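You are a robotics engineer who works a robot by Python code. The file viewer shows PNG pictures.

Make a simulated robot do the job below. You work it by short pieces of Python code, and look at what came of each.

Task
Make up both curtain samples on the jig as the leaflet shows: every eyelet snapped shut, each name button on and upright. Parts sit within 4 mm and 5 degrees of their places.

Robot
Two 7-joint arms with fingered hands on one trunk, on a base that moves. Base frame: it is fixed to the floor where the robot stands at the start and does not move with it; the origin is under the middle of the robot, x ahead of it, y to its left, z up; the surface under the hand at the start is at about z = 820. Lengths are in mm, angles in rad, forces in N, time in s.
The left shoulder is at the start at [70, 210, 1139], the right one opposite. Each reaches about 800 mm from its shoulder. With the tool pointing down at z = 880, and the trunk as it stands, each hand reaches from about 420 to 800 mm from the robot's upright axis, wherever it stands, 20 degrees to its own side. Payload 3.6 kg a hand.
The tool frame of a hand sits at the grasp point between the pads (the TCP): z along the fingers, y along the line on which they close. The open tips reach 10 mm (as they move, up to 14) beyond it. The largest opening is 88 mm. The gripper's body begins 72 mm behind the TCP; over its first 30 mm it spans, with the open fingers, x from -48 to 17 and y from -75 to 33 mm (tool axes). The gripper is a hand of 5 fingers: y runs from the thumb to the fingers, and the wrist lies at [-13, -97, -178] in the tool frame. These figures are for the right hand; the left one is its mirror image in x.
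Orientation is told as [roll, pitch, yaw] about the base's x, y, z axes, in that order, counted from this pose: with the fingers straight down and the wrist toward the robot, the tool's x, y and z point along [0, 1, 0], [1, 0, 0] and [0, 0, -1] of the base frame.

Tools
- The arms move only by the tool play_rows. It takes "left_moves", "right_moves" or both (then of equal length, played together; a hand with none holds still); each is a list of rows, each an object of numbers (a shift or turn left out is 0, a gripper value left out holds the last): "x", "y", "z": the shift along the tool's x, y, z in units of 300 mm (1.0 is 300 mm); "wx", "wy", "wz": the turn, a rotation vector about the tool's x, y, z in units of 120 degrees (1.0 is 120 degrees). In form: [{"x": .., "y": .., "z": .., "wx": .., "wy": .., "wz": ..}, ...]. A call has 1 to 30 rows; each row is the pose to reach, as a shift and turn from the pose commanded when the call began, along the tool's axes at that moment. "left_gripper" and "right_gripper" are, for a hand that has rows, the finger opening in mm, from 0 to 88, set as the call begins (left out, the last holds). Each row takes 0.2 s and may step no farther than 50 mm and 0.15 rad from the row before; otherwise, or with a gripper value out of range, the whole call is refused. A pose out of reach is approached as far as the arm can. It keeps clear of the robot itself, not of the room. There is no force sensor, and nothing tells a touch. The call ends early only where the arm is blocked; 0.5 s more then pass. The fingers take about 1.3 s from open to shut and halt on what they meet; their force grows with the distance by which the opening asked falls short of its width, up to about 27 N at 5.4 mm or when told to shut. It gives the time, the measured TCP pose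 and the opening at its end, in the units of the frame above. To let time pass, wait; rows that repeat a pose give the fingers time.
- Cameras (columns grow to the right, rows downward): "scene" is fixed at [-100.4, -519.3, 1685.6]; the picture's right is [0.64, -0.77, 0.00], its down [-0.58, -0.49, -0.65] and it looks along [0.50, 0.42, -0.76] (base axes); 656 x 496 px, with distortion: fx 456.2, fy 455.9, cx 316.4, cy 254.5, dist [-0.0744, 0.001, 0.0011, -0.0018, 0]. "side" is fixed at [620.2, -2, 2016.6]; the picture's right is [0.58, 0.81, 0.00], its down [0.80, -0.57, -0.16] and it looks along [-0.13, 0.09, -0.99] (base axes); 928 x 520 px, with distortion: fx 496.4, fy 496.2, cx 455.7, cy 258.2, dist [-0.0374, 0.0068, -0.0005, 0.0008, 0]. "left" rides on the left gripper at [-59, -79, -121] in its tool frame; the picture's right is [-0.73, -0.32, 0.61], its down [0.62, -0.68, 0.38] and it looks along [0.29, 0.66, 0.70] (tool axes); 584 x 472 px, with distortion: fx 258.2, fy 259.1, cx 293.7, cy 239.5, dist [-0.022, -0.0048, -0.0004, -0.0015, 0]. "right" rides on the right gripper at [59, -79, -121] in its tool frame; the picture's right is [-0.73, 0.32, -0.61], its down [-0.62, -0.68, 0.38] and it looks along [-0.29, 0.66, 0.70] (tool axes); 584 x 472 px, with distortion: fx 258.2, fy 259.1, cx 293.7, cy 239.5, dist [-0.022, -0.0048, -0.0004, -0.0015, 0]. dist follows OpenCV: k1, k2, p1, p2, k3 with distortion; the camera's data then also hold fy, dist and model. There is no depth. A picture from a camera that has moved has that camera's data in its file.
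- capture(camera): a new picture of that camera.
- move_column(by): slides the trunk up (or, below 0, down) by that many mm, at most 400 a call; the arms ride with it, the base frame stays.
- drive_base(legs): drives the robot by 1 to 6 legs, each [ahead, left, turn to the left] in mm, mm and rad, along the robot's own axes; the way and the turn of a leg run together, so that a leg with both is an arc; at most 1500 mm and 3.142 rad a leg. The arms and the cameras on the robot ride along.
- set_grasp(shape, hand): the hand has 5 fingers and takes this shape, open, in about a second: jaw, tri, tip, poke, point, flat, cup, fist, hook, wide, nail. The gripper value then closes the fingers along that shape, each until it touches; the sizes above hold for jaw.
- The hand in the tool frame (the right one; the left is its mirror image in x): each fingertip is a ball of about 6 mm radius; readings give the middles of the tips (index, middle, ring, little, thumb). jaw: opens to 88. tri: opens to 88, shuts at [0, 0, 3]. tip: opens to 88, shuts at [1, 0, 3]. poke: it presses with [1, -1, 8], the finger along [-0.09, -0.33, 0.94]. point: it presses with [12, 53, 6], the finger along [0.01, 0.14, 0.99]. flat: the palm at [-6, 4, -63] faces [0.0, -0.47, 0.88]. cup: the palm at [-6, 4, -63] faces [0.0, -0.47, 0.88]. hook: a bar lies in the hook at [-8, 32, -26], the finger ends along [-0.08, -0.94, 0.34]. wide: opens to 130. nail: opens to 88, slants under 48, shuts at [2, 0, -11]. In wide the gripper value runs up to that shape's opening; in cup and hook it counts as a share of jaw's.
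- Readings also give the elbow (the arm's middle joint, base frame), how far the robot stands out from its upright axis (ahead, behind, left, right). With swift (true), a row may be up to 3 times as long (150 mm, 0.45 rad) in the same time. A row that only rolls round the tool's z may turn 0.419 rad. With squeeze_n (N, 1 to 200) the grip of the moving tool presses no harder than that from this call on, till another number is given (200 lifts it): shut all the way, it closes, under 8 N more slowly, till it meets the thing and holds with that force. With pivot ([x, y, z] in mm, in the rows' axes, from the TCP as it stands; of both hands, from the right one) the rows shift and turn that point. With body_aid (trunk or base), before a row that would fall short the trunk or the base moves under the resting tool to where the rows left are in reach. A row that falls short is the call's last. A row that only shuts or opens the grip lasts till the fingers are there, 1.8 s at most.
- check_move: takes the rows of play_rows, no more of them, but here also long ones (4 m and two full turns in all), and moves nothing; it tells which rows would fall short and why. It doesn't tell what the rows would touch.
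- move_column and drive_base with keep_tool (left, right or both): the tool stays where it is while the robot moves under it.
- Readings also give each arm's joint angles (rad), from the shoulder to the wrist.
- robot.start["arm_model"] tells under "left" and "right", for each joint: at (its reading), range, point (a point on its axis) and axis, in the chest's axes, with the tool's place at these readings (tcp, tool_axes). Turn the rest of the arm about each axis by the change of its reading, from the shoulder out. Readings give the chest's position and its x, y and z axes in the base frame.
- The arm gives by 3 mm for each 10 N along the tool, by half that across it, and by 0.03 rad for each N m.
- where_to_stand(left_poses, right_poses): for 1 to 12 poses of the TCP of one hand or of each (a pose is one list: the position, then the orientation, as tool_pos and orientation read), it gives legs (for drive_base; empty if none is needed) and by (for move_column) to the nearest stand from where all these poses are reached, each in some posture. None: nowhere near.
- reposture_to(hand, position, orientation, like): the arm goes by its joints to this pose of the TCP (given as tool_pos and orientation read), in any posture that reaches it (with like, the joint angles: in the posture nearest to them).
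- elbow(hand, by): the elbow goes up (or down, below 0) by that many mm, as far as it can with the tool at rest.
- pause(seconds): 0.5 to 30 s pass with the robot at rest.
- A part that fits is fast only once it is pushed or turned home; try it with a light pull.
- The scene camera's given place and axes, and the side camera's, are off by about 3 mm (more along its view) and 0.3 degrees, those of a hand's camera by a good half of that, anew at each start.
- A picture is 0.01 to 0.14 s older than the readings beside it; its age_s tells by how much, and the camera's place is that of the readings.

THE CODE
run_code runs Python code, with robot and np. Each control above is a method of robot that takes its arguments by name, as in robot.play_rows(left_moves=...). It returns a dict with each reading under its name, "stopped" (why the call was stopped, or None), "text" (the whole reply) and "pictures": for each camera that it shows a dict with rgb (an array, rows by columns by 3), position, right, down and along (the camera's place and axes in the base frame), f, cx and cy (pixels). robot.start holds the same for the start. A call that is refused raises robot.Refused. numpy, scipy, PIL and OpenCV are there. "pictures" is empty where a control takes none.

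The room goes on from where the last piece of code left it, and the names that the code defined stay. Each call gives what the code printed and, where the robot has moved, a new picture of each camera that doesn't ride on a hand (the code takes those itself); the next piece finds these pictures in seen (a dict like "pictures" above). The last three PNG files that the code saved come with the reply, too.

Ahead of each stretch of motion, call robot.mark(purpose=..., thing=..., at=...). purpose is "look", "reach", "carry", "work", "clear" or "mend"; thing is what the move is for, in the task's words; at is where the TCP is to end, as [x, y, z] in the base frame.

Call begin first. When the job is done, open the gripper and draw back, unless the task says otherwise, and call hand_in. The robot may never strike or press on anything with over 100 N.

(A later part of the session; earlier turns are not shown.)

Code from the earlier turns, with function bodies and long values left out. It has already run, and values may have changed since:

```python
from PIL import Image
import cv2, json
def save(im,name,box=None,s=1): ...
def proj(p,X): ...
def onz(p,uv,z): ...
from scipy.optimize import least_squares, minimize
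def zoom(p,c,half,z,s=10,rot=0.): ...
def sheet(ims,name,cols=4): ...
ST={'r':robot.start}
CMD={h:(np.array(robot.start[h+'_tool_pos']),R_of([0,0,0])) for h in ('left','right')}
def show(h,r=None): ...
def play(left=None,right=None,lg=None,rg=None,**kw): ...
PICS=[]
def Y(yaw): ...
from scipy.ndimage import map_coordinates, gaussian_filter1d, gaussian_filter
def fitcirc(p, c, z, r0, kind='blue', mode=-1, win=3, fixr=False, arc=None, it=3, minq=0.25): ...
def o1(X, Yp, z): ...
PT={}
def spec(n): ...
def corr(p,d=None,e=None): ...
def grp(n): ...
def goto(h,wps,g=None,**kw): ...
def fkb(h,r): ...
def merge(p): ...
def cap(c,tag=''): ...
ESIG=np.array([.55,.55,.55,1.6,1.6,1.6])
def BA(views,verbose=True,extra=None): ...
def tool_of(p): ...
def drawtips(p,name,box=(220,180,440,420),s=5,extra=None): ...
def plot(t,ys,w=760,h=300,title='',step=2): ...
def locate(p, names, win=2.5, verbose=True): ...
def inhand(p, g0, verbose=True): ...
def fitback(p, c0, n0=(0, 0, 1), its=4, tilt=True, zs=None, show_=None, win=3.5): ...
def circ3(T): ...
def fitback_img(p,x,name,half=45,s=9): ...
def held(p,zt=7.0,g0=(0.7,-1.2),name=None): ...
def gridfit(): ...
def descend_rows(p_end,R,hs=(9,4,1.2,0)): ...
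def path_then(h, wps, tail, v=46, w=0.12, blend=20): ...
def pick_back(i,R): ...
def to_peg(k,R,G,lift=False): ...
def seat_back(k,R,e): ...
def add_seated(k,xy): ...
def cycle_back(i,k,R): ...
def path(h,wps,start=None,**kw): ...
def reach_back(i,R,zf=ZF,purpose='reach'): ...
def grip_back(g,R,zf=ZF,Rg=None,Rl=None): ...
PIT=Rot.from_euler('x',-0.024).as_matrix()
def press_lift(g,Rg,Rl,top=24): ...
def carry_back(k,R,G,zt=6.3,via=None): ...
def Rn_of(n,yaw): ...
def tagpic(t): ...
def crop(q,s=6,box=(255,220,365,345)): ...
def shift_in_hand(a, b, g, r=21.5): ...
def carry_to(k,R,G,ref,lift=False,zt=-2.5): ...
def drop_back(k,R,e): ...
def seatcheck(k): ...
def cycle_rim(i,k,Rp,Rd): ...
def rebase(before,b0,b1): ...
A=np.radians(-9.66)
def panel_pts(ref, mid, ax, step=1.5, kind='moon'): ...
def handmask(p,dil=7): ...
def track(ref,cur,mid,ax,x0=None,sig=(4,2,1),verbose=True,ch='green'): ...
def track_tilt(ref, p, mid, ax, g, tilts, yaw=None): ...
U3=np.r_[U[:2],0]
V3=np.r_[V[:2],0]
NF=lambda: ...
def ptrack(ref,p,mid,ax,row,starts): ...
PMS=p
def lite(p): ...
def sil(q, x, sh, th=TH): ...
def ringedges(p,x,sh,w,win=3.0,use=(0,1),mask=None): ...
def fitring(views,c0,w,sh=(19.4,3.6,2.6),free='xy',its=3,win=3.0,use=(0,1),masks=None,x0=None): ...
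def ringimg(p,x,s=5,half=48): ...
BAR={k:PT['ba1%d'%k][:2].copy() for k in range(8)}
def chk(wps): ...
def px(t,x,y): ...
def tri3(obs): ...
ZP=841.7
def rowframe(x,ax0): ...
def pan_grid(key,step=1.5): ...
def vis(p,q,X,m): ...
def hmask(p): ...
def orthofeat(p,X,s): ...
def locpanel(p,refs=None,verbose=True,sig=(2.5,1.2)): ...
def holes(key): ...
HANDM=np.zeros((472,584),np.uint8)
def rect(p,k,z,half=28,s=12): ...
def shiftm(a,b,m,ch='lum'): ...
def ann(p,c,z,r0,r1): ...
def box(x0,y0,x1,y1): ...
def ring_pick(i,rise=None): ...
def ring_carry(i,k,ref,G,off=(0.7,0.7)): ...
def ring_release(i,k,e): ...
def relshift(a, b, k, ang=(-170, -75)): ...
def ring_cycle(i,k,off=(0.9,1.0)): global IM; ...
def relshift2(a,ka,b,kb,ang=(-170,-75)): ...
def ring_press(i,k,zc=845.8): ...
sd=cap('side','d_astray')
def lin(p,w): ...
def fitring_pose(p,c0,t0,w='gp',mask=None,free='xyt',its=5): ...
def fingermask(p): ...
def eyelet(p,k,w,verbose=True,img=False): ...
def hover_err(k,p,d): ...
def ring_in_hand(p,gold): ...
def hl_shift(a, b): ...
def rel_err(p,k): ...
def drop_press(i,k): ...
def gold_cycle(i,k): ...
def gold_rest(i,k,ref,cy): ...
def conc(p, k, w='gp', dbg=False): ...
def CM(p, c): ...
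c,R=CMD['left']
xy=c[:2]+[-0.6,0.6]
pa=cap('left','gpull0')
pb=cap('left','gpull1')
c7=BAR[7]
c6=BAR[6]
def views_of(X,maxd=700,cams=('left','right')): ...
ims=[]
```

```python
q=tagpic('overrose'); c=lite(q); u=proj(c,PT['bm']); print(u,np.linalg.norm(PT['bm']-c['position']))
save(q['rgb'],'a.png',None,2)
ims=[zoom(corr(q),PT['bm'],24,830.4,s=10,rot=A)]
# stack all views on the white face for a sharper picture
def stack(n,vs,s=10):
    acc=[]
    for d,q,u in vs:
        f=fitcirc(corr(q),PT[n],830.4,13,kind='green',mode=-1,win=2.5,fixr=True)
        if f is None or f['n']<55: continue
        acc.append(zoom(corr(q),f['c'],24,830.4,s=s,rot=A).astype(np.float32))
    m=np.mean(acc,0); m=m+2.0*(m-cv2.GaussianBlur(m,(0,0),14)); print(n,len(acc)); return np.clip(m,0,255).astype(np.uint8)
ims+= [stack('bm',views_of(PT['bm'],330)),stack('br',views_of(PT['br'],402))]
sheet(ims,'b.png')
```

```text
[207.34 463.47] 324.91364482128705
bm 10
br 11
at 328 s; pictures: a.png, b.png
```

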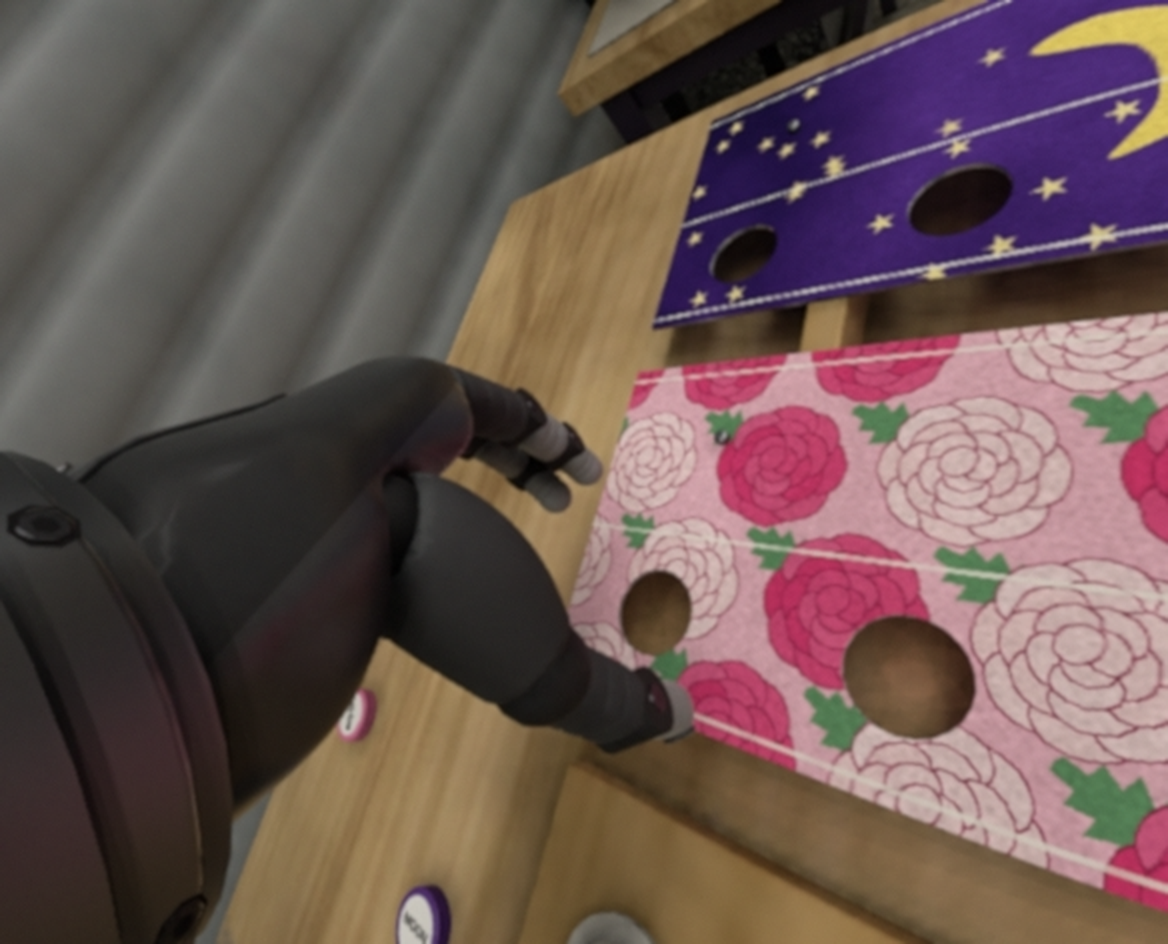

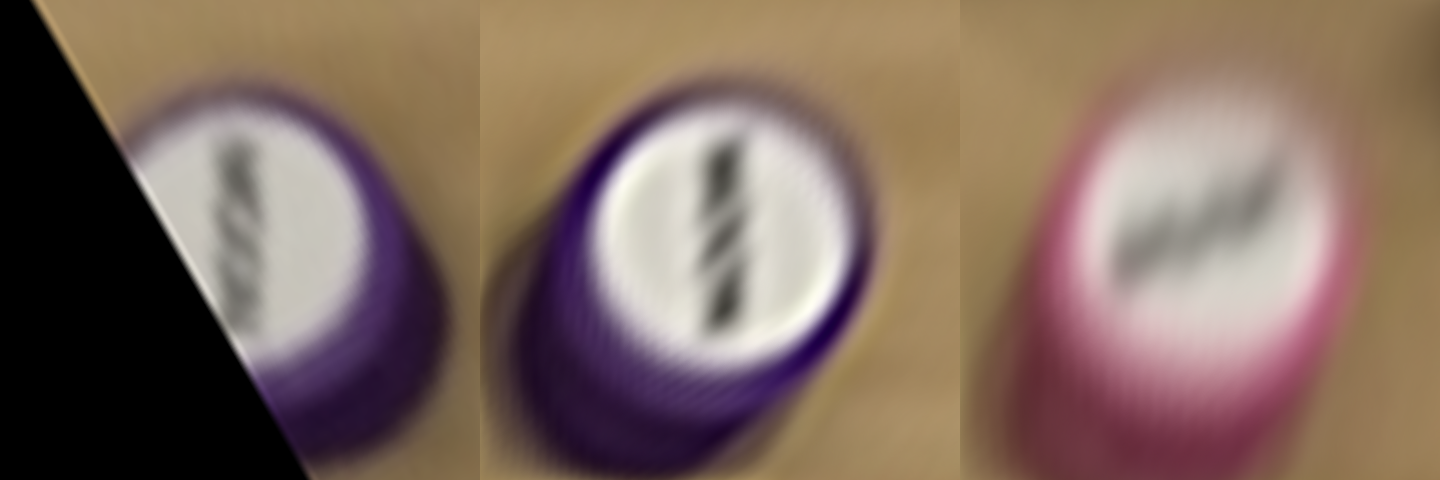

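```python
STUD={'m':np.r_[BAR[3]-72*U3[:2]+12*V3[:2],ZP],'r':np.r_[np.array([412.5,-124.5])-72*U3[:2]+12*V3[:2],ZP]}
ims=[]; SV={}
for key in 'mr':
    vs=[(d,q,u) for d,q,u in views_of(STUD[key],300) if 'e' in q and (q['tag'][:4] in('rrel','rprs','rhov','pr3_','pull','gpul') and not q['tag'].startswith('rhov4') or q['tag'] in('moon_low3','rose_press'))]
    tags=['pr3_0','pull0','rprs2','rprs1','moon_low3','rose_press'] if key=='m' else ['rprs7','gpull0','rprs6','rprs5','rose_press','drawn4']
    print(key,[(int(d),q['tag']) for d,q,u in vs])
    for t in tags:
        q=tagpic(t); im=zoom(corr(q),STUD[key],10,ZP,s=14); ims.append(im); print('   ',t,(q['position']-STUD[key]))
sheet(ims,'a.png',6)
```

```text
m [(130, 'pull0'), (131, 'rrel3'), (131, 'rhov3'), (131, 'pull1'), (133, 'pr3_1'), (136, 'pr3_0'), (144, 'rhov2'), (150, 'rprs2'), (150, 'rrel2'), (198, 'rhov1'), (202, 'rrel1'), (203, 'rprs1'), (232, 'rhov6'), (233, 'moon_low3'), (235, 'rrel6'), (236, 'rprs6'), (268, 'rhov5b'), (271, 'rhov5'), (271, 'rrel5'), (273, 'rprs5')]
    pr3_0 [-31.33 -18.2  133.97]
    pull0 [-30.61 -18.29 127.87]
    rprs2 [-17.29  67.91 134.81]
    rprs1 [ -3.72 151.61 135.87]
    moon_low3 [ 46.34 189.19 132.47]
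    rose_press [-115.86  217.47  127.88]
r [(130, 'gpull0'), (131, 'rhov7'), (133, 'gpull1'), (136, 'rprs7'), (137, 'rrel7'), (142, 'rhov6'), (148, 'rrel6'), (149, 'rprs6'), (195, 'rhov5b'), (197, 'rhov5'), (199, 'rrel5'), (200, 'rprs5'), (230, 'rose_press')]
    rprs7 [-29.77 -17.89 134.99]
    gpull0 [-31.   -17.13 128.36]
    rprs6 [-15.85  64.96 136.11]
    rprs5 [ -2.74 150.11 136.43]
    rose_press [ 41.94 190.27 127.88]
    drawn4 [ -7.12 250.08 133.9 ]
at 328 s; pictures: a.png
```

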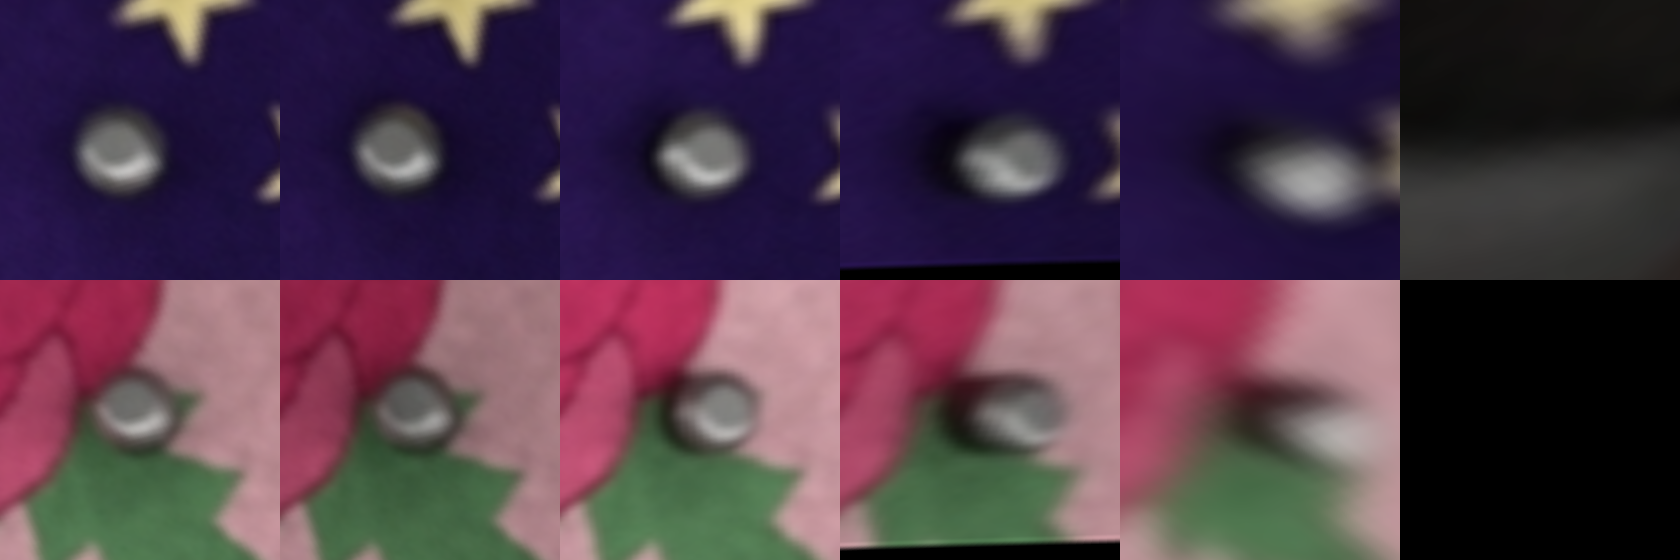

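```python
STUD['m'][:2]+=[-1.38,1.1]; STUD['r'][:2]+=[0.4,0.3]; print(STUD)
bm=PT['bm'][:2]; br=PT['br'][:2]; c,R=CMD['left']; up=(c+[0,0,20],R)
for yp in (-1.3,-1.5,-1.7,-1.9,-2.1):
    Ra=Y(yp)@PIT; Rb=Y(yp+np.pi/2)@PIT
    print('moon',yp,chk([up,(np.r_[bm,872],Ra),(np.r_[bm,828],Ra),(np.r_[bm,872],Ra),(np.r_[STUD['m'][:2],872],Rb),(np.r_[STUD['m'][:2],845],Rb)])[:170])
for yp in (-0.2,-0.5,-0.8,-1.1,-1.4,-1.8):
    Ra=Y(yp)@PIT
    print('rose pick',yp,chk([up,(np.r_[br,872],Ra),(np.r_[br,828],Ra)])[:170])
    print('rose stud',yp,chk([up,(np.r_[STUD['r'][:2],872],Ra),(np.r_[STUD['r'][:2],845],Ra)])[:170])
P=lambda xy,z,yw:[float(xy[0]),float(xy[1]),float(z),0.,-0.025,float(yw)]
for hand in ('left','right'):
    for dy in (-0.35,2.79):
        for yp in ((0.4,0,-0.4,-0.8,-1.2,-1.6) if dy<0 else (-1.2,-1.6,-2.0,-2.4)):
            try:
                r=robot.where_to_stand(**{hand+'_poses':[P(br,828,yp),P(STUD['r'],845,yp+dy)]}); print(hand,dy,yp,r['text'][:200].replace('\n',' '))
            except Exception as e: print(hand,dy,yp,e)
```

```text
{'m': array([ 499.95, -126.69,  841.7 ]), 'r': array([ 343.93, -100.29,  841.7 ])}
moon -1.3 every row is in reach
moon -1.5 every row is in reach
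moon -1.7 every row is in reach
moon -1.9 left hand would fall short: row 2, 3, 4 (row 2: joint 6 at its end (1 is at the shoulder); short by 10.0 mm and 0.052 rad; another posture of the arm reaches the last pos
moon -2.1 left hand would fall short: row 2, 3, 4 (row 2: joint 6 at its end (1 is at the shoulder); short by 23.0 mm and 0.122 rad; another posture of the arm reaches the last pos
rose pick -0.2 left hand would fall short: row 2, 3 (row 2: the arm is stretched; short by 18.0 mm and 0.017 rad; no clear posture reaches the last pose from here; it does with the base
rose stud -0.2 left hand would fall short: row 2, 3 (row 2: joint 4, 6 at its end (1 is at the shoulder); short by 58.0 mm and 0.384 rad; the last pose is in reach with the trunk moved 
rose pick -0.5 left hand would fall short: row 2, 3 (row 2: the arm is stretched; short by 22.0 mm and 0.017 rad; no clear posture reaches the last pose from here; it does with the base
rose stud -0.5 left hand would fall short: row 2, 3 (row 2: joint 4 at its end (1 is at the shoulder); short by 57.0 mm and 0.157 rad; the last pose is in reach with the trunk moved by 
rose pick -0.8 left hand would fall short: row 2, 3 (row 2: the arm is stretched; short by 34.0 mm and 0.0 rad; no clear posture reaches the last pose from here; it does with the base 1
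rose stud -0.8 left hand would fall short: row 2, 3 (row 2: joint 4 at its end (1 is at the shoulder); short by 54.0 mm and 0.07 rad; the last pose is in reach with the trunk moved by 5
rose pick -1.1 left hand would fall short: row 2, 3 (row 2: the arm is stretched; short by 52.0 mm and 0.052 rad; no clear posture reaches the last pose from here; it does with the base
rose stud -1.1 left hand would fall short: row 2, 3 (row 2: joint 4 at its end (1 is at the shoulder); short by 49.0 mm and 0.279 rad; the last pose is in reach with the trunk moved by 
rose pick -1.4 left hand would fall short: row 2, 3 (row 2: the arm is stretched; short by 71.0 mm and 0.122 rad; no clear posture reaches the last pose from here; it does with the base
rose stud -1.4 left hand would fall short: row 2 (row 2: joint 4 at its end (1 is at the shoulder); short by 27.0 mm and 0.227 rad; another posture of the arm reaches the last pose; wit
rose pick -1.8 left hand would fall short: row 2, 3 (row 2: the arm is stretched; short by 97.0 mm and 0.262 rad; no clear posture reaches the last pose from here; it does with the base
rose stud -1.8 every row is in reach
left -0.35 0.4 legs: [[225.0, 0.0, 0.0]] by: 100.0
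left -0.35 0 legs: [[225.0, 0.0, 0.0]] by: 100.0
left -0.35 -0.4 legs: [[225.0, 0.0, 0.0]] by: 100.0
left -0.35 -0.8 legs: [[225.0, 75.0, 0.0]] by: 100.0
left -0.35 -1.2 legs: [[225.0, 150.0, 0.0]] by: 100.0
left -0.35 -1.6 legs: [[225.0, 0.0, 0.0], [0.0, 0.0, -0.524]] by: 100.0
left 2.79 -1.2 legs: [[150.0, 75.0, 0.0], [0.0, 0.0, -0.262]] by: 0.0
left 2.79 -1.6 legs: [[225.0, 75.0, 0.0], [0.0, 0.0, -0.262]] by: 100.0
left 2.79 -2.0 legs: [[150.0, 225.0, 0.0], [0.0, 0.0, -0.524]] by: -100.0
left 2.79 -2.4 legs: [[75.0, 300.0, 0.0], [0.0, 0.0, -1.047]] by: -100.0
right -0.35 0.4 legs: [[225.0, 225.0, 0.0], [0.0, 0.0, 0.262]] by: 100.0
right -0.35 0 legs: [[225.0, 300.0, 0.0], [0.0, 0.0, 0.262]] by: 100.0
right -0.35 -0.4 legs: [[150.0, 225.0, 0.0], [0.0, 0.0, 0.524]] by: 100.0
right -0.35 -0.8 legs: [[150.0, 0.0, 0.0], [0.0, 0.0, 1.047]] by: 0.0
right -0.35 -1.2 legs: [[150.0, 75.0, 0.0], [0.0, 0.0, 1.047]] by: 0.0
right -0.35 -1.6 legs: [[225.0, 225.0, 0.0], [0.0, 0.0, 0.524]] by: 100.0
right 2.79 -1.2 legs: [[225.0, 300.0, 0.0], [0.0, 0.0, 0.262]] by: 100.0
right 2.79 -1.6 legs: [[150.0, 450.0, 0.0], [0.0, 0.0, 0.262]] by: 0.0
right 2.79 -2.0 legs: [[150.0, 450.0, 0.0], [0.0, 0.0, 0.524]] by: 0.0
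right 2.79 -2.4 legs: [[150.0, 450.0, 0.0], [0.0, 0.0, 0.524]] by: 0.0
at 328 s; pictures: scene, side
```

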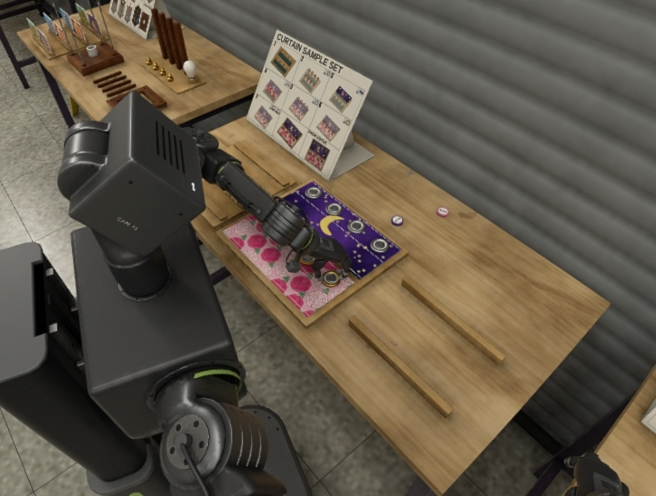

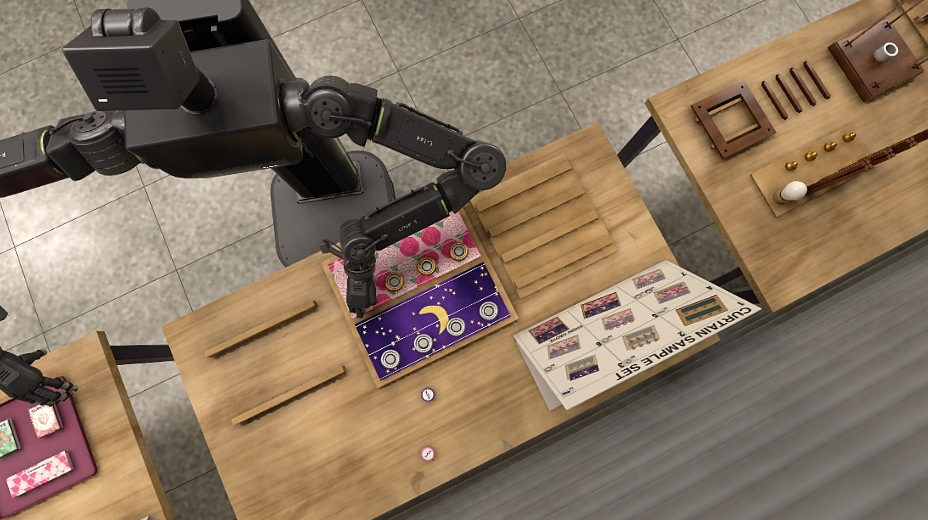

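```python
Ra=Y(-1.5)@PIT; c,R=CMD['left']; tg=np.r_[bm+[0.8,0.6],850.]
robot.mark(purpose='reach',thing='MOON name button',at=[float(tg[0]),float(tg[1]),829.])
play(left=path('left',[(np.r_[c[:2],873],R),(np.r_[tg[:2],873],Ra),(tg+[0,0,4],Ra)],v=45,w=0.135,blend=14)+[(tg,Ra)],lg=44,squeeze_n=30); show('left')
p=cap('left','bm_hov'); locpanel(p); t,Rt=tool_of(p)
f=fitcirc(corr(p),bm,830.4,13,kind='green',mode=-1,win=3); print(f['c'],f['r'],f['mad'],f['n'],'tool',Rt.T@(f['c']-t))
save(p['rgb'],'a.png',None,2); Image.fromarray(zoom(corr(p),f['c'],22,830.4,s=16,rot=A)).save('b.png')
```

```text
left [687.3, -128.0, 848.7] [0.0, -0.025, -1.499] grip 43.7 cmd [ 688.  -127.7  850. ] q [1.175, 0.651, -1.15, 0.771, 1.836, -1.122, -1.14] t 330.3 stop None
   tips [[-7.9, 28.2, 2.6], [6.4, 27.7, 2.0], [20.7, -6.1, -46.6], [30.0, -7.6, -52.4], [-0.3, -29.5, 3.4]] chest [-17.2, -101.3, 1154.4]
panloc n 452 cc -0.35 e [-0.9   0.67 -0.51  3.43 -0.44  2.42] tool [ 686.78 -127.13  848.71] off [-1.25  0.6  -1.29]
[ 685.73 -127.    830.4 ] 12.661140606651626 0.01716023615012663 72 tool [-1.04 -0.6  18.3 ]
at 330 s; pictures: scene, side, a.png, b.png
```

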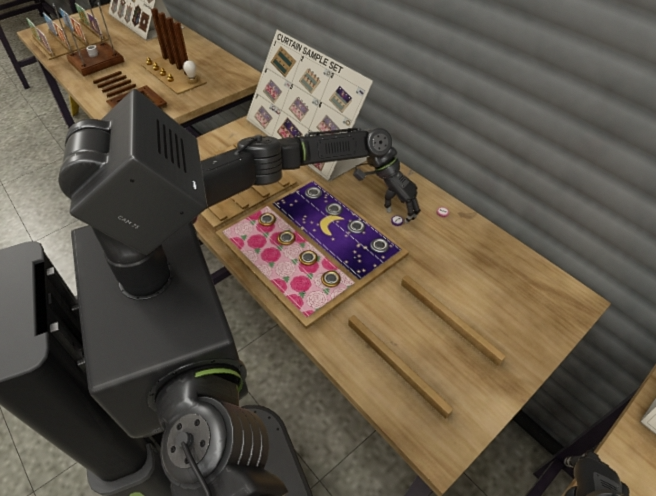

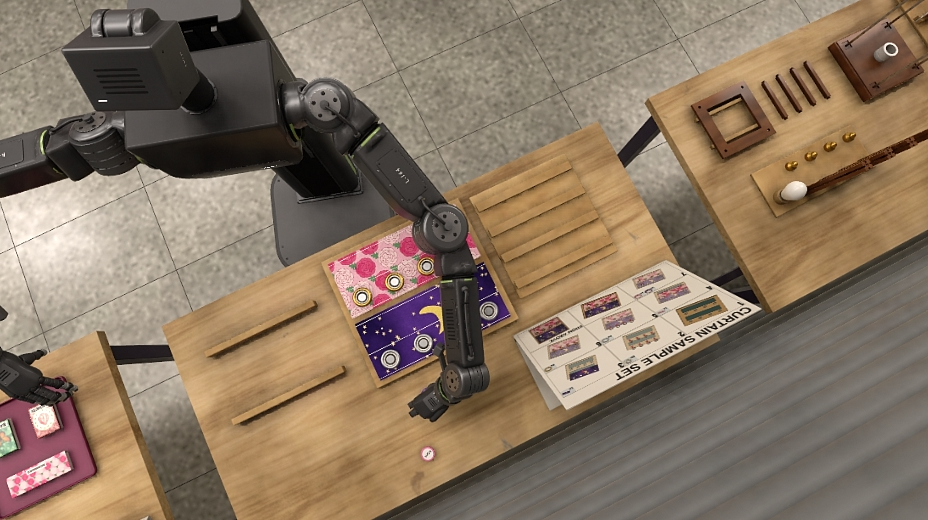

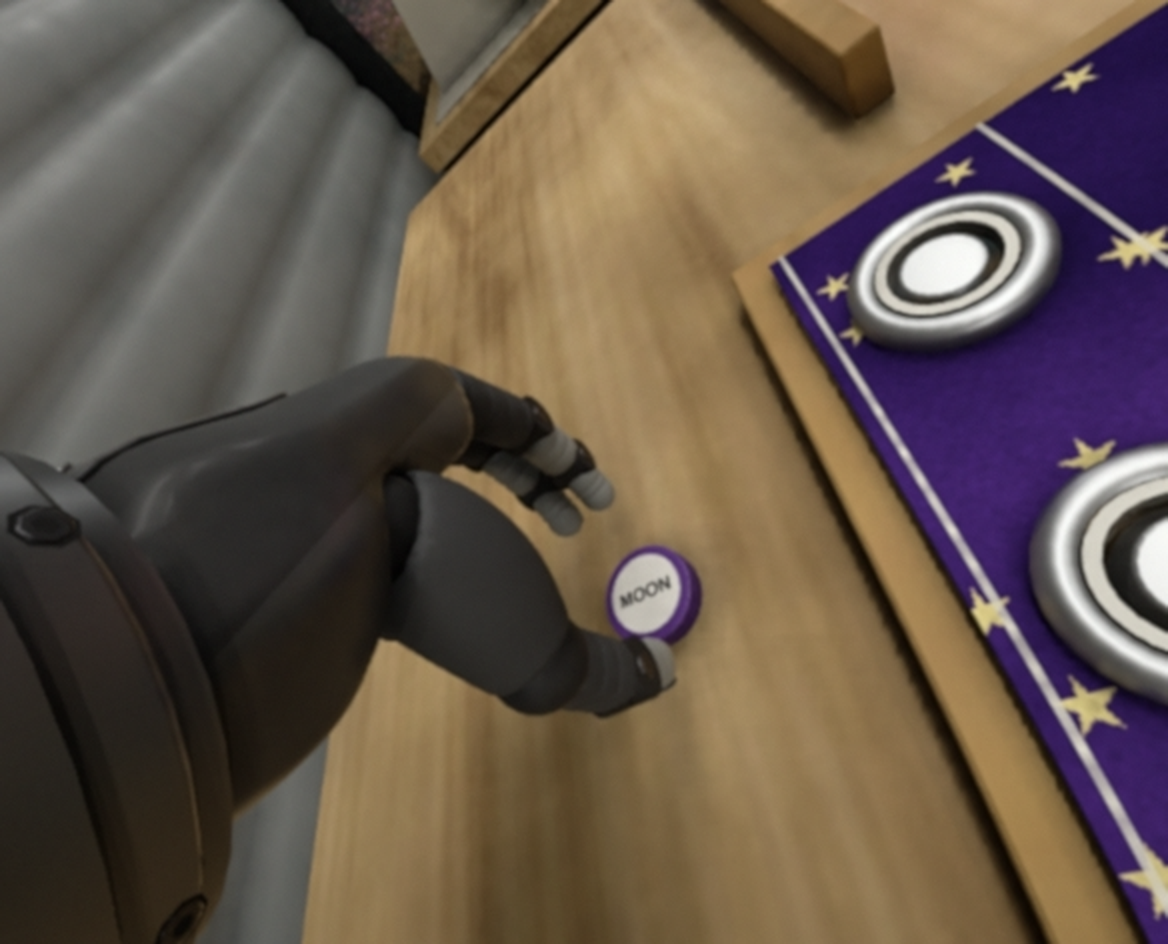

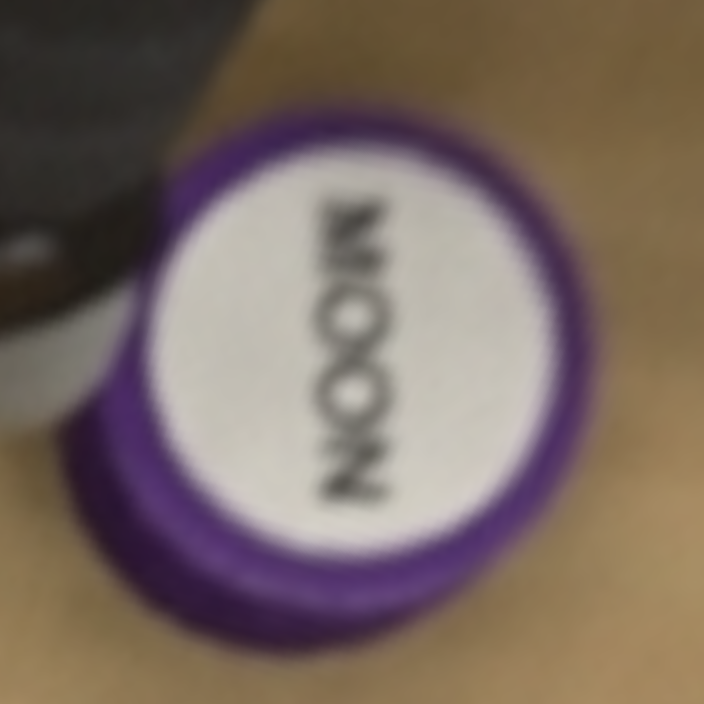

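```python
PBH=p; c,R=CMD['left']; tg=np.r_[c[:2]+[-1.1,0.1],828.5]
play(left=descend_rows(tg,Ra,(14,7.5,3,0.8,0))); show('left')
p=cap('left','bm_at'); t,Rt=tool_of(p)
f=fitcirc(corr(p),bm,830.4,12.7,kind='green',mode=-1,win=3); print(f['c'],f['r'],f['mad'],f['n'],'tool',Rt.T@(f['c']-t),t)
drawtips(p,'a.png',box=(240,200,380,350),s=7,extra=[(np.r_[f['c'][:2],822.],16)])
```

```text
left [686.6, -128.9, 830.2] [-0.002, -0.022, -1.496] grip 44.6 cmd [ 686.9 -127.6  828.5] q [1.148, 0.62, -1.138, 0.717, 1.836, -1.107, -1.183] t 331.5 stop None
   tips [[-7.9, 28.2, 2.6], [6.4, 27.7, 2.0], [20.7, -6.1, -46.6], [30.0, -7.6, -52.4], [-0.3, -29.5, 3.4]] chest [-19.7, -100.1, 1154.1]
[ 686.17 -127.87  830.4 ] 12.631909962984757 0.007293986373882788 72 tool [-0.05 -0.53 -0.36] [ 686.27 -128.4   830.06]
at 331 s; pictures: scene, side, a.png
```

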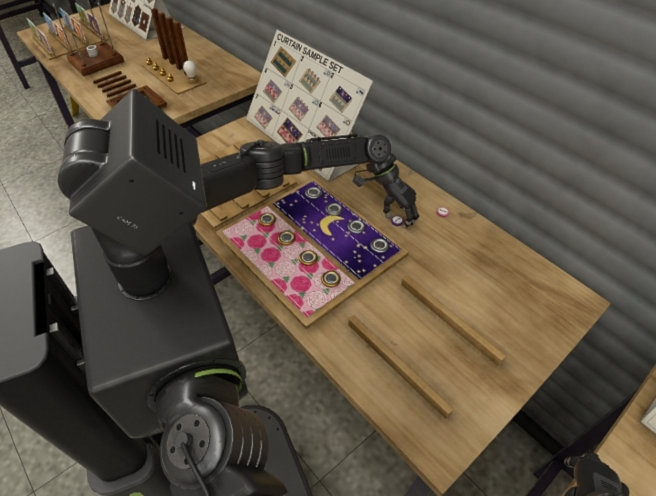

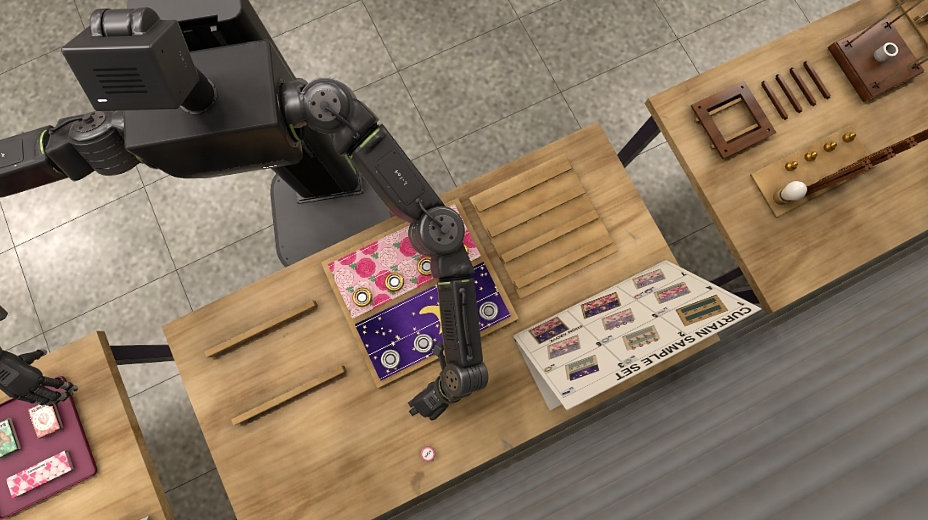

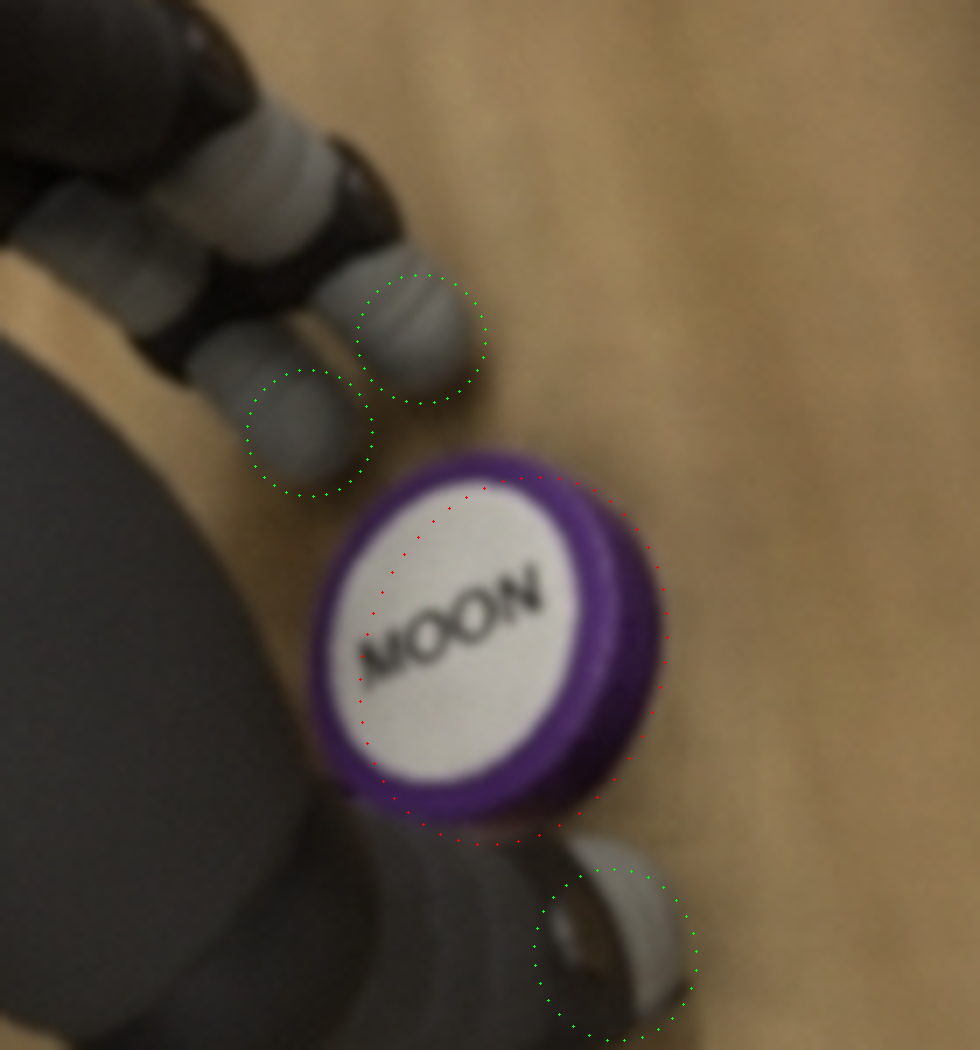

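```python
PBA=p; PBH.pop('e',None)
def locbar(p,ks,verbose=True):
    lt={k:p[k] for k in p if k in('position','right','down','along','f','fy','cx','cy','dist','cam','tool')}; S=np.array([1,1,1,1e-3,1e-3,1e-3]); e=p.get('e',np.zeros(6))/S
    for it in range(2):
        q=corr(p,None,e*S); obs=[]
        for k in ks:
            f=fitcirc(q,BAR[k],847.7,12.63,kind='lum',mode=1,win=3 if it==0 else 1.5,fixr=True)
            if f and f['n']>25: obs.append((k,proj(q,np.c_[f['Q'],np.full(len(f['Q']),847.7)])))
        def fun(y):
            q=corr(lt,None,y*S); return np.r_[np.concatenate([(np.linalg.norm(np.array([onz(q,u,847.7) for u in U_[::3]])[:,:2]-BAR[k],axis=1)-12.63)/0.3 for k,U_ in obs]),y/ESIG]
        e=least_squares(fun,e+1e-3,loss='soft_l1').x
    p['e']=e*S
    if verbose: print('barloc',[(k,len(u)) for k,u in obs],e,tool_of(p)[0])
BAR[3]=np.array([570.0,-150.3]); BAR[2]=np.array([584.6,-66.9])
for q in (PBH,PBA):
    print('raw',q['tool'][0]); locbar(q,(2,3)); print(locpanel(q,refs=[tagpic('rprs2'),tagpic('rprs1'),PMS],sig=(2.0,1.2)))
    f=fitcirc(corr(q),bm,830.4,12.7,kind='green',mode=-1,win=3); print('   button',f['c'],f['r'])
save(PBA['rgb'],'a.png',None,2)
```

```text
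raw [ 687.68 -127.8   849.23]
barloc [(3, 72)] [-0.17 -0.07  0.3  -0.17  0.38  0.04] [ 687.52 -127.87  849.53]
panloc n 428 cc 0.91 e [ 0.32 -0.36  0.01 -1.03  0.91 -0.39] tool [ 688.01 -128.16  849.23] off [ 1.08 -0.53 20.73]
0.9117866972279965
   button [ 687.17 -128.41  830.4 ] 12.713609342553156
raw [ 686.27 -128.4   830.06]
barloc [(3, 72)] [ 0.    0.11  0.6  -0.38  0.64 -0.1 ] [ 686.27 -128.29  830.65]
panloc n 383 cc 0.88 e [ 0.37 -0.61 -0.03 -1.95  1.17 -1.06] tool [ 686.64 -129.01  830.03] off [-0.29 -1.38  1.53]
0.8819005334310004
   button [ 686.53 -128.46  830.4 ] 12.63198014579626
at 331 s; pictures: a.png
```

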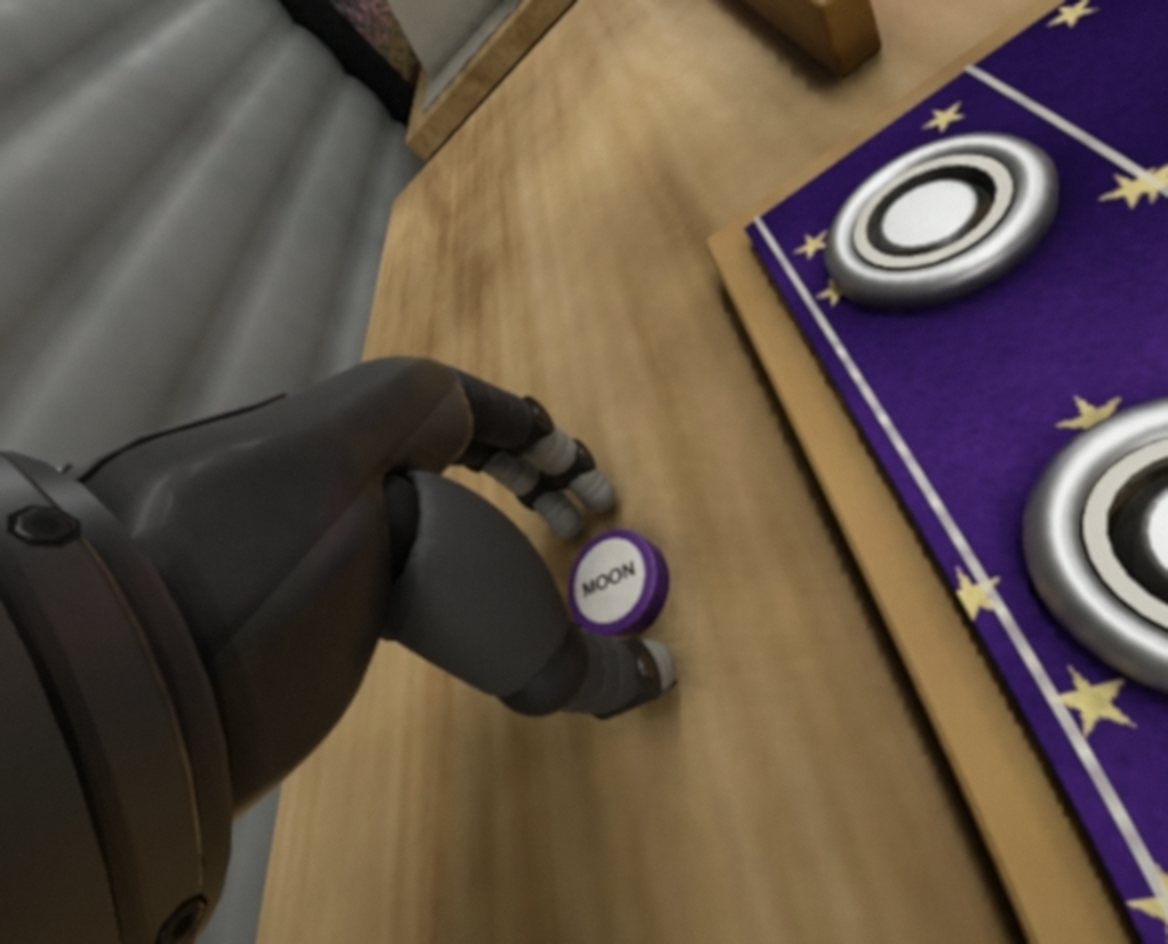

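```python
vs=[PBA,PBH]+[tagpic(t) for t in('rprs1','rrel1','rhov1','rprs0','rhov0','overrose')]
obs=[]
for q in vs:
    f=fitcirc(corr(q),bm,830.6,12.7,kind='green',mode=-1,win=3)
    if f: obs.append((q,f['uv'])); print(q['tag'],f['c'],round(f['r'],2),f['n'])
so=least_squares(lambda X:np.concatenate([proj(lite(q),X)-uv for q,uv in obs]),np.r_[bm,830.4],loss='soft_l1',f_scale=0.4); print('button top',so.x,so.fun)
# table plane by the wood grain
for ta,tb,cen in (('bm_at','rprs2',(690,-175)),('bm_at','rprs1',(680,-175)),('bm_at','rrel3',(650,-240)),('bm_hov','rprs2',(690,-175)),('bm_at','moon_low3',(640,-215))):
    a,b=tagpic(ta),tagpic(tb); cs=[]; zs=np.arange(816,830,0.5)
    for z in zs:
        ims=[zoom(corr(q),cen,26,z,s=1.5,rot=A).astype(np.float32).mean(2) for q in(a,b)]
        hp=[(cv2.GaussianBlur(i,(0,0),2)-cv2.GaussianBlur(i,(0,0),7))[8:-8,8:-8] for i in ims]; cs.append(np.corrcoef(hp[0].ravel(),hp[1].ravel())[0,1])
    print(ta,tb,zs[np.argmax(cs)],round(max(cs),2))
for q,top,bot in ((PBA,(708,238),(724,286)),(PBH,(733,270),(746,312))):
    X=onz(corr(q),np.array(top)/2-0.25,837.7); zs=np.arange(815,835,0.1); d=[np.linalg.norm(proj(lite(q),np.r_[X[:2],z])-(np.array(bot)/2-0.25)) for z in zs]; print('jig corner',X,zs[np.argmin(d)],min(d))
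save(PBA['rgb'],'a.png',(330,100,400,170),12)
```

```text
bm_at [ 686.42 -128.33  830.6 ] 12.61 72
bm_hov [ 687.07 -128.3   830.6 ] 12.7 72
rprs1 [ 687.25 -127.24  830.6 ] 12.76 72
rrel1 [ 687.05 -126.8   830.6 ] 12.77 72
rhov1 [ 686.62 -126.42  830.6 ] 12.74 72
rprs0 [ 686.77 -127.33  830.6 ] 12.76 72
rhov0 [ 686.85 -126.16  830.6 ] 12.75 71
overrose [ 687.11 -128.4   830.6 ] 12.67 43
button top [ 687.56 -128.02  829.98] [-0.7   1.72  0.08  1.    0.4  -0.18  0.41 -0.5   0.25 -0.74 -0.14  0.25  0.31 -0.6   0.18  0.15]
bm_at rprs2 822.0 0.16
bm_at rprs1 823.0 0.16
bm_at rrel3 823.0 0.54
bm_hov rprs2 828.5 0.16
bm_at moon_low3 822.5 0.29
jig corner [ 605.35 -212.55  837.7 ] 816.7000000000004 6.168568202402055
jig corner [ 605.03 -214.06  837.7 ] 816.9000000000004 5.70912041408027
at 331 s; pictures: a.png
```

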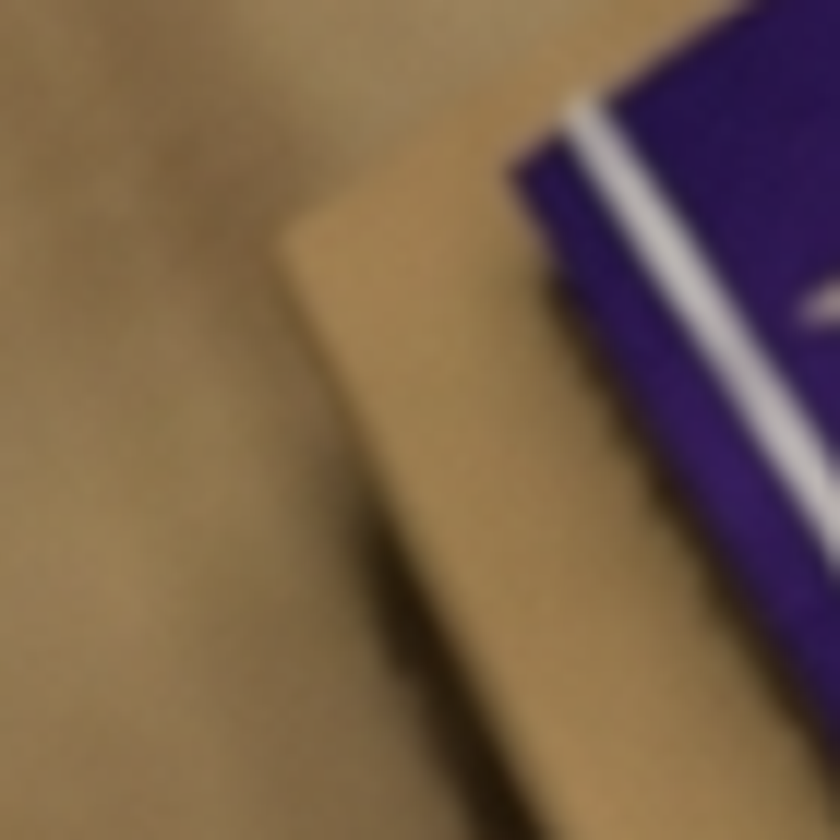

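```python
c,R=CMD['left']
play(left=[(c+[0,0,0.7],R)],lg=25.5,squeeze_n=3); show('left'); print(circ3(ST['r']['left_fingertips']))
ref=cap('left','bm_grip'); t,Rt=tool_of(ref)
def textdir(p,c,z):
    # angle of the lettering's axis (deg, base frame, mod 180)
    s=10; im=zoom(corr(p),c,12,z,s=s).astype(np.float32).mean(2); n=im.shape[0]; g=(np.arange(n)+.5)/s-12; X,Yy=np.meshgrid(-g,-g,indexing='ij'); m=np.hypot(X,Yy)<11
    bg=np.percentile(im[m],75); w=np.clip((bg-im)/bg-0.08,0,None)*m
    th=np.radians(np.arange(0,180,0.25)); sc=[]
    for a in th:
        v=-X*np.sin(a)+Yy*np.cos(a); h=np.histogram(v[m],bins=np.arange(-11,11,0.1),weights=w[m])[0]; h=gaussian_filter1d(h,4); sc.append((np.diff(h)**2).sum())
    mx,my=(w*X).sum()/w.sum(),(w*Yy).sum()/w.sum(); a2=0.5*np.degrees(np.arctan2(2*(w*(X-mx)*(Yy-my)).sum(),(w*((X-mx)**2-(Yy-my)**2)).sum()))%180
    return np.degrees(th[np.argmax(gaussian_filter1d(np.array(sc),4,mode='wrap'))]),a2
def button(p,c0,z):
    q=corr(p); f=fitcirc(q,c0,z,12.7,kind='green',mode=-1,win=3.5); t,Rt=tool_of(p); a=textdir(p,f['c'],z)
    print('button',f['c'],'r %.2f mad %.2f n %d'%(f['r'],f['mad'],f['n']),'tool',Rt.T@(f['c']-t),'text axis vs jig',np.array(a)-np.degrees(A)); return f,a
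button(PBH,bm,830.4); button(PBA,bm,830.4); f,a=button(ref,bm,830.4)
sheet([crop(PBA,7),crop(ref,7)],'a.png')
```

```text
left [686.7, -128.8, 830.5] [0.0, -0.022, -1.497] grip 26.7 cmd [ 686.9 -127.6  829.2] q [1.148, 0.623, -1.14, 0.724, 1.833, -1.107, -1.178] t 333.3 stop None
   tips [[-8.4, 16.8, 3.7], [6.9, 17.1, 2.8], [21.0, -6.3, -50.0], [31.0, -5.8, -54.7], [-0.4, -22.5, 2.2]] chest [-19.3, -99.9, 1154.0]
(array([-0.38, -2.03]), np.float64(20.46877661604693))
button [ 687.17 -128.41  830.4 ] r 12.71 mad 0.02 n 72 tool [-0.83 -0.3  18.83] text axis vs jig [180.41 180.25]
button [ 686.53 -128.46  830.4 ] r 12.63 mad 0.01 n 72 tool [-0.07 -0.55 -0.39] text axis vs jig [180.41 178.91]
button [ 685.86 -126.55  830.4 ] r 12.71 mad 0.09 n 72 tool [-0.33 -1.51 -0.24] text axis vs jig [180.41 177.47]
at 333 s; pictures: scene, side, a.png
```

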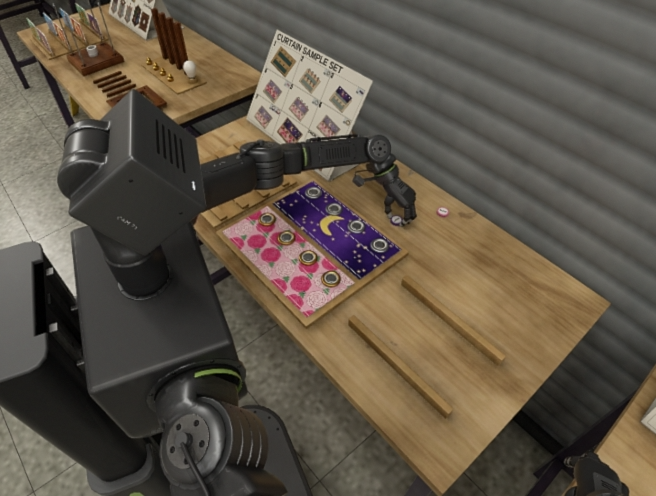

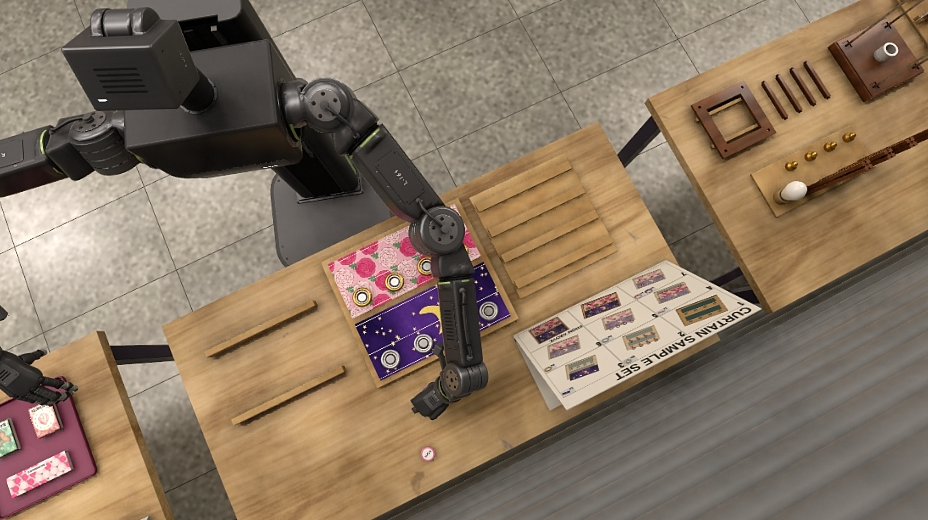

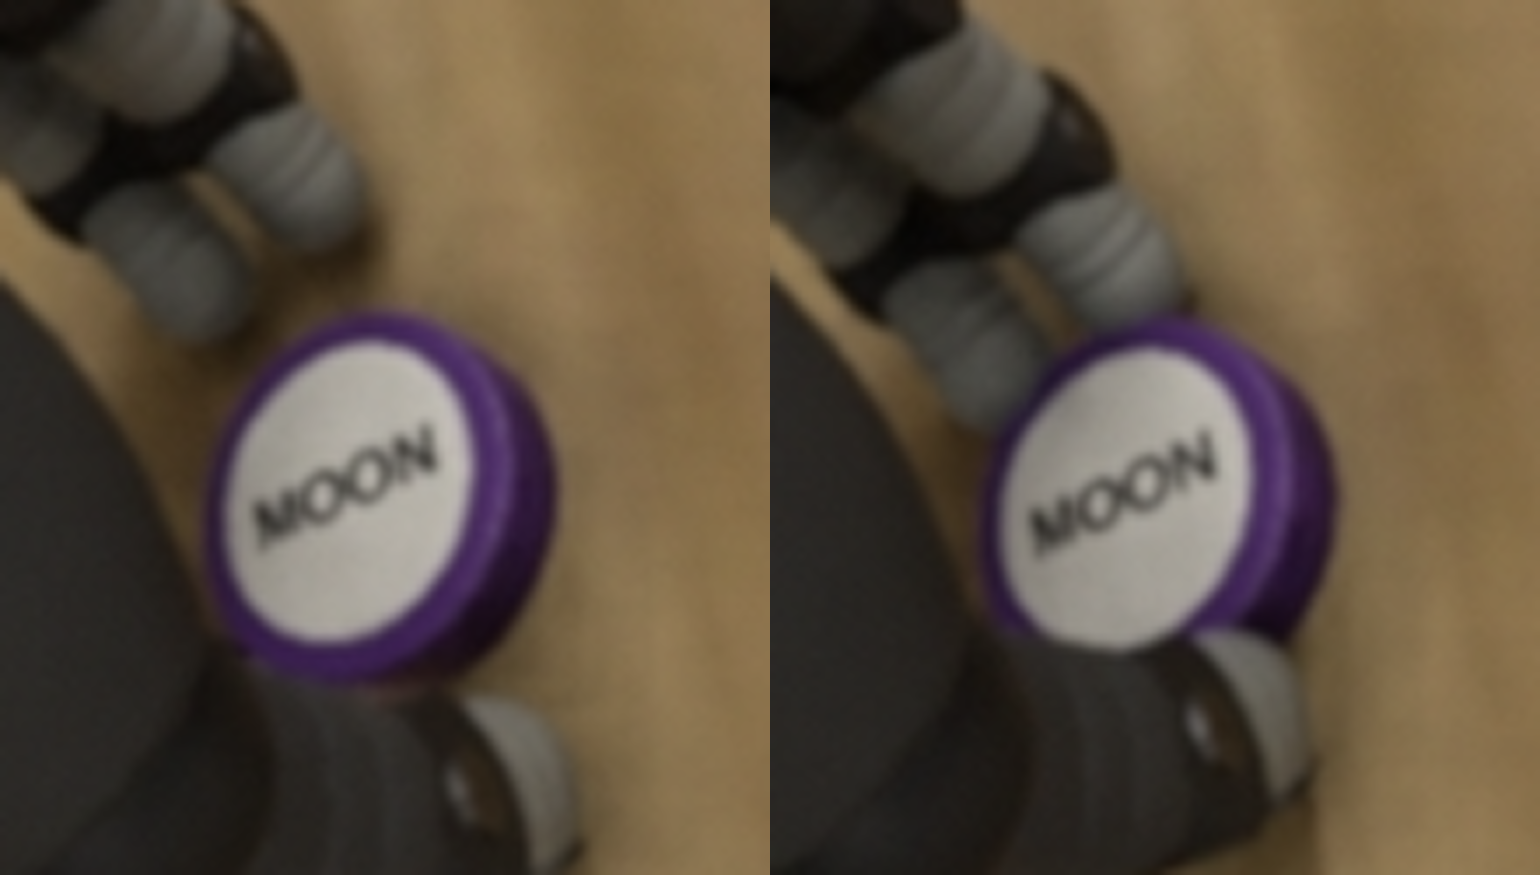

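```python
c,R=CMD['left']; t0,R0=tool_of(ref); GB=R0.T@(f['c']-t0)
robot.mark(purpose='carry',thing='MOON name button onto its stud on the moon panel',at=[float(STUD['m'][0]),float(STUD['m'][1]),850.])
play(left=[(c+[0,0,h],R) for h in (2.5,6.5,9)]); show('left')
p=cap('left','bm_lift'); t,Rt=tool_of(p); cc=t+Rt@GB; f2,a=button(p,cc,cc[2])
sheet([crop(ref,7),crop(p,7)],'a.png')
```

```text
left [685.8, -128.6, 838.7] [-0.002, -0.025, -1.496] grip 26.5 cmd [ 686.9 -127.6  838.2] q [1.154, 0.639, -1.136, 0.757, 1.827, -1.112, -1.155] t 334.4 stop None
   tips [[-6.7, 17.4, 3.8], [7.4, 17.1, 3.7], [20.7, -4.1, -51.5], [31.0, -5.8, -54.7], [-0.4, -22.5, 2.2]] chest [-16.2, -100.2, 1153.0]
button [ 685.98 -126.72  838.41] r 12.36 mad 0.18 n 72 tool [-0.31 -1.65 -0.25] text axis vs jig [183.41 179.76]
at 334 s; pictures: scene, side, a.png
```

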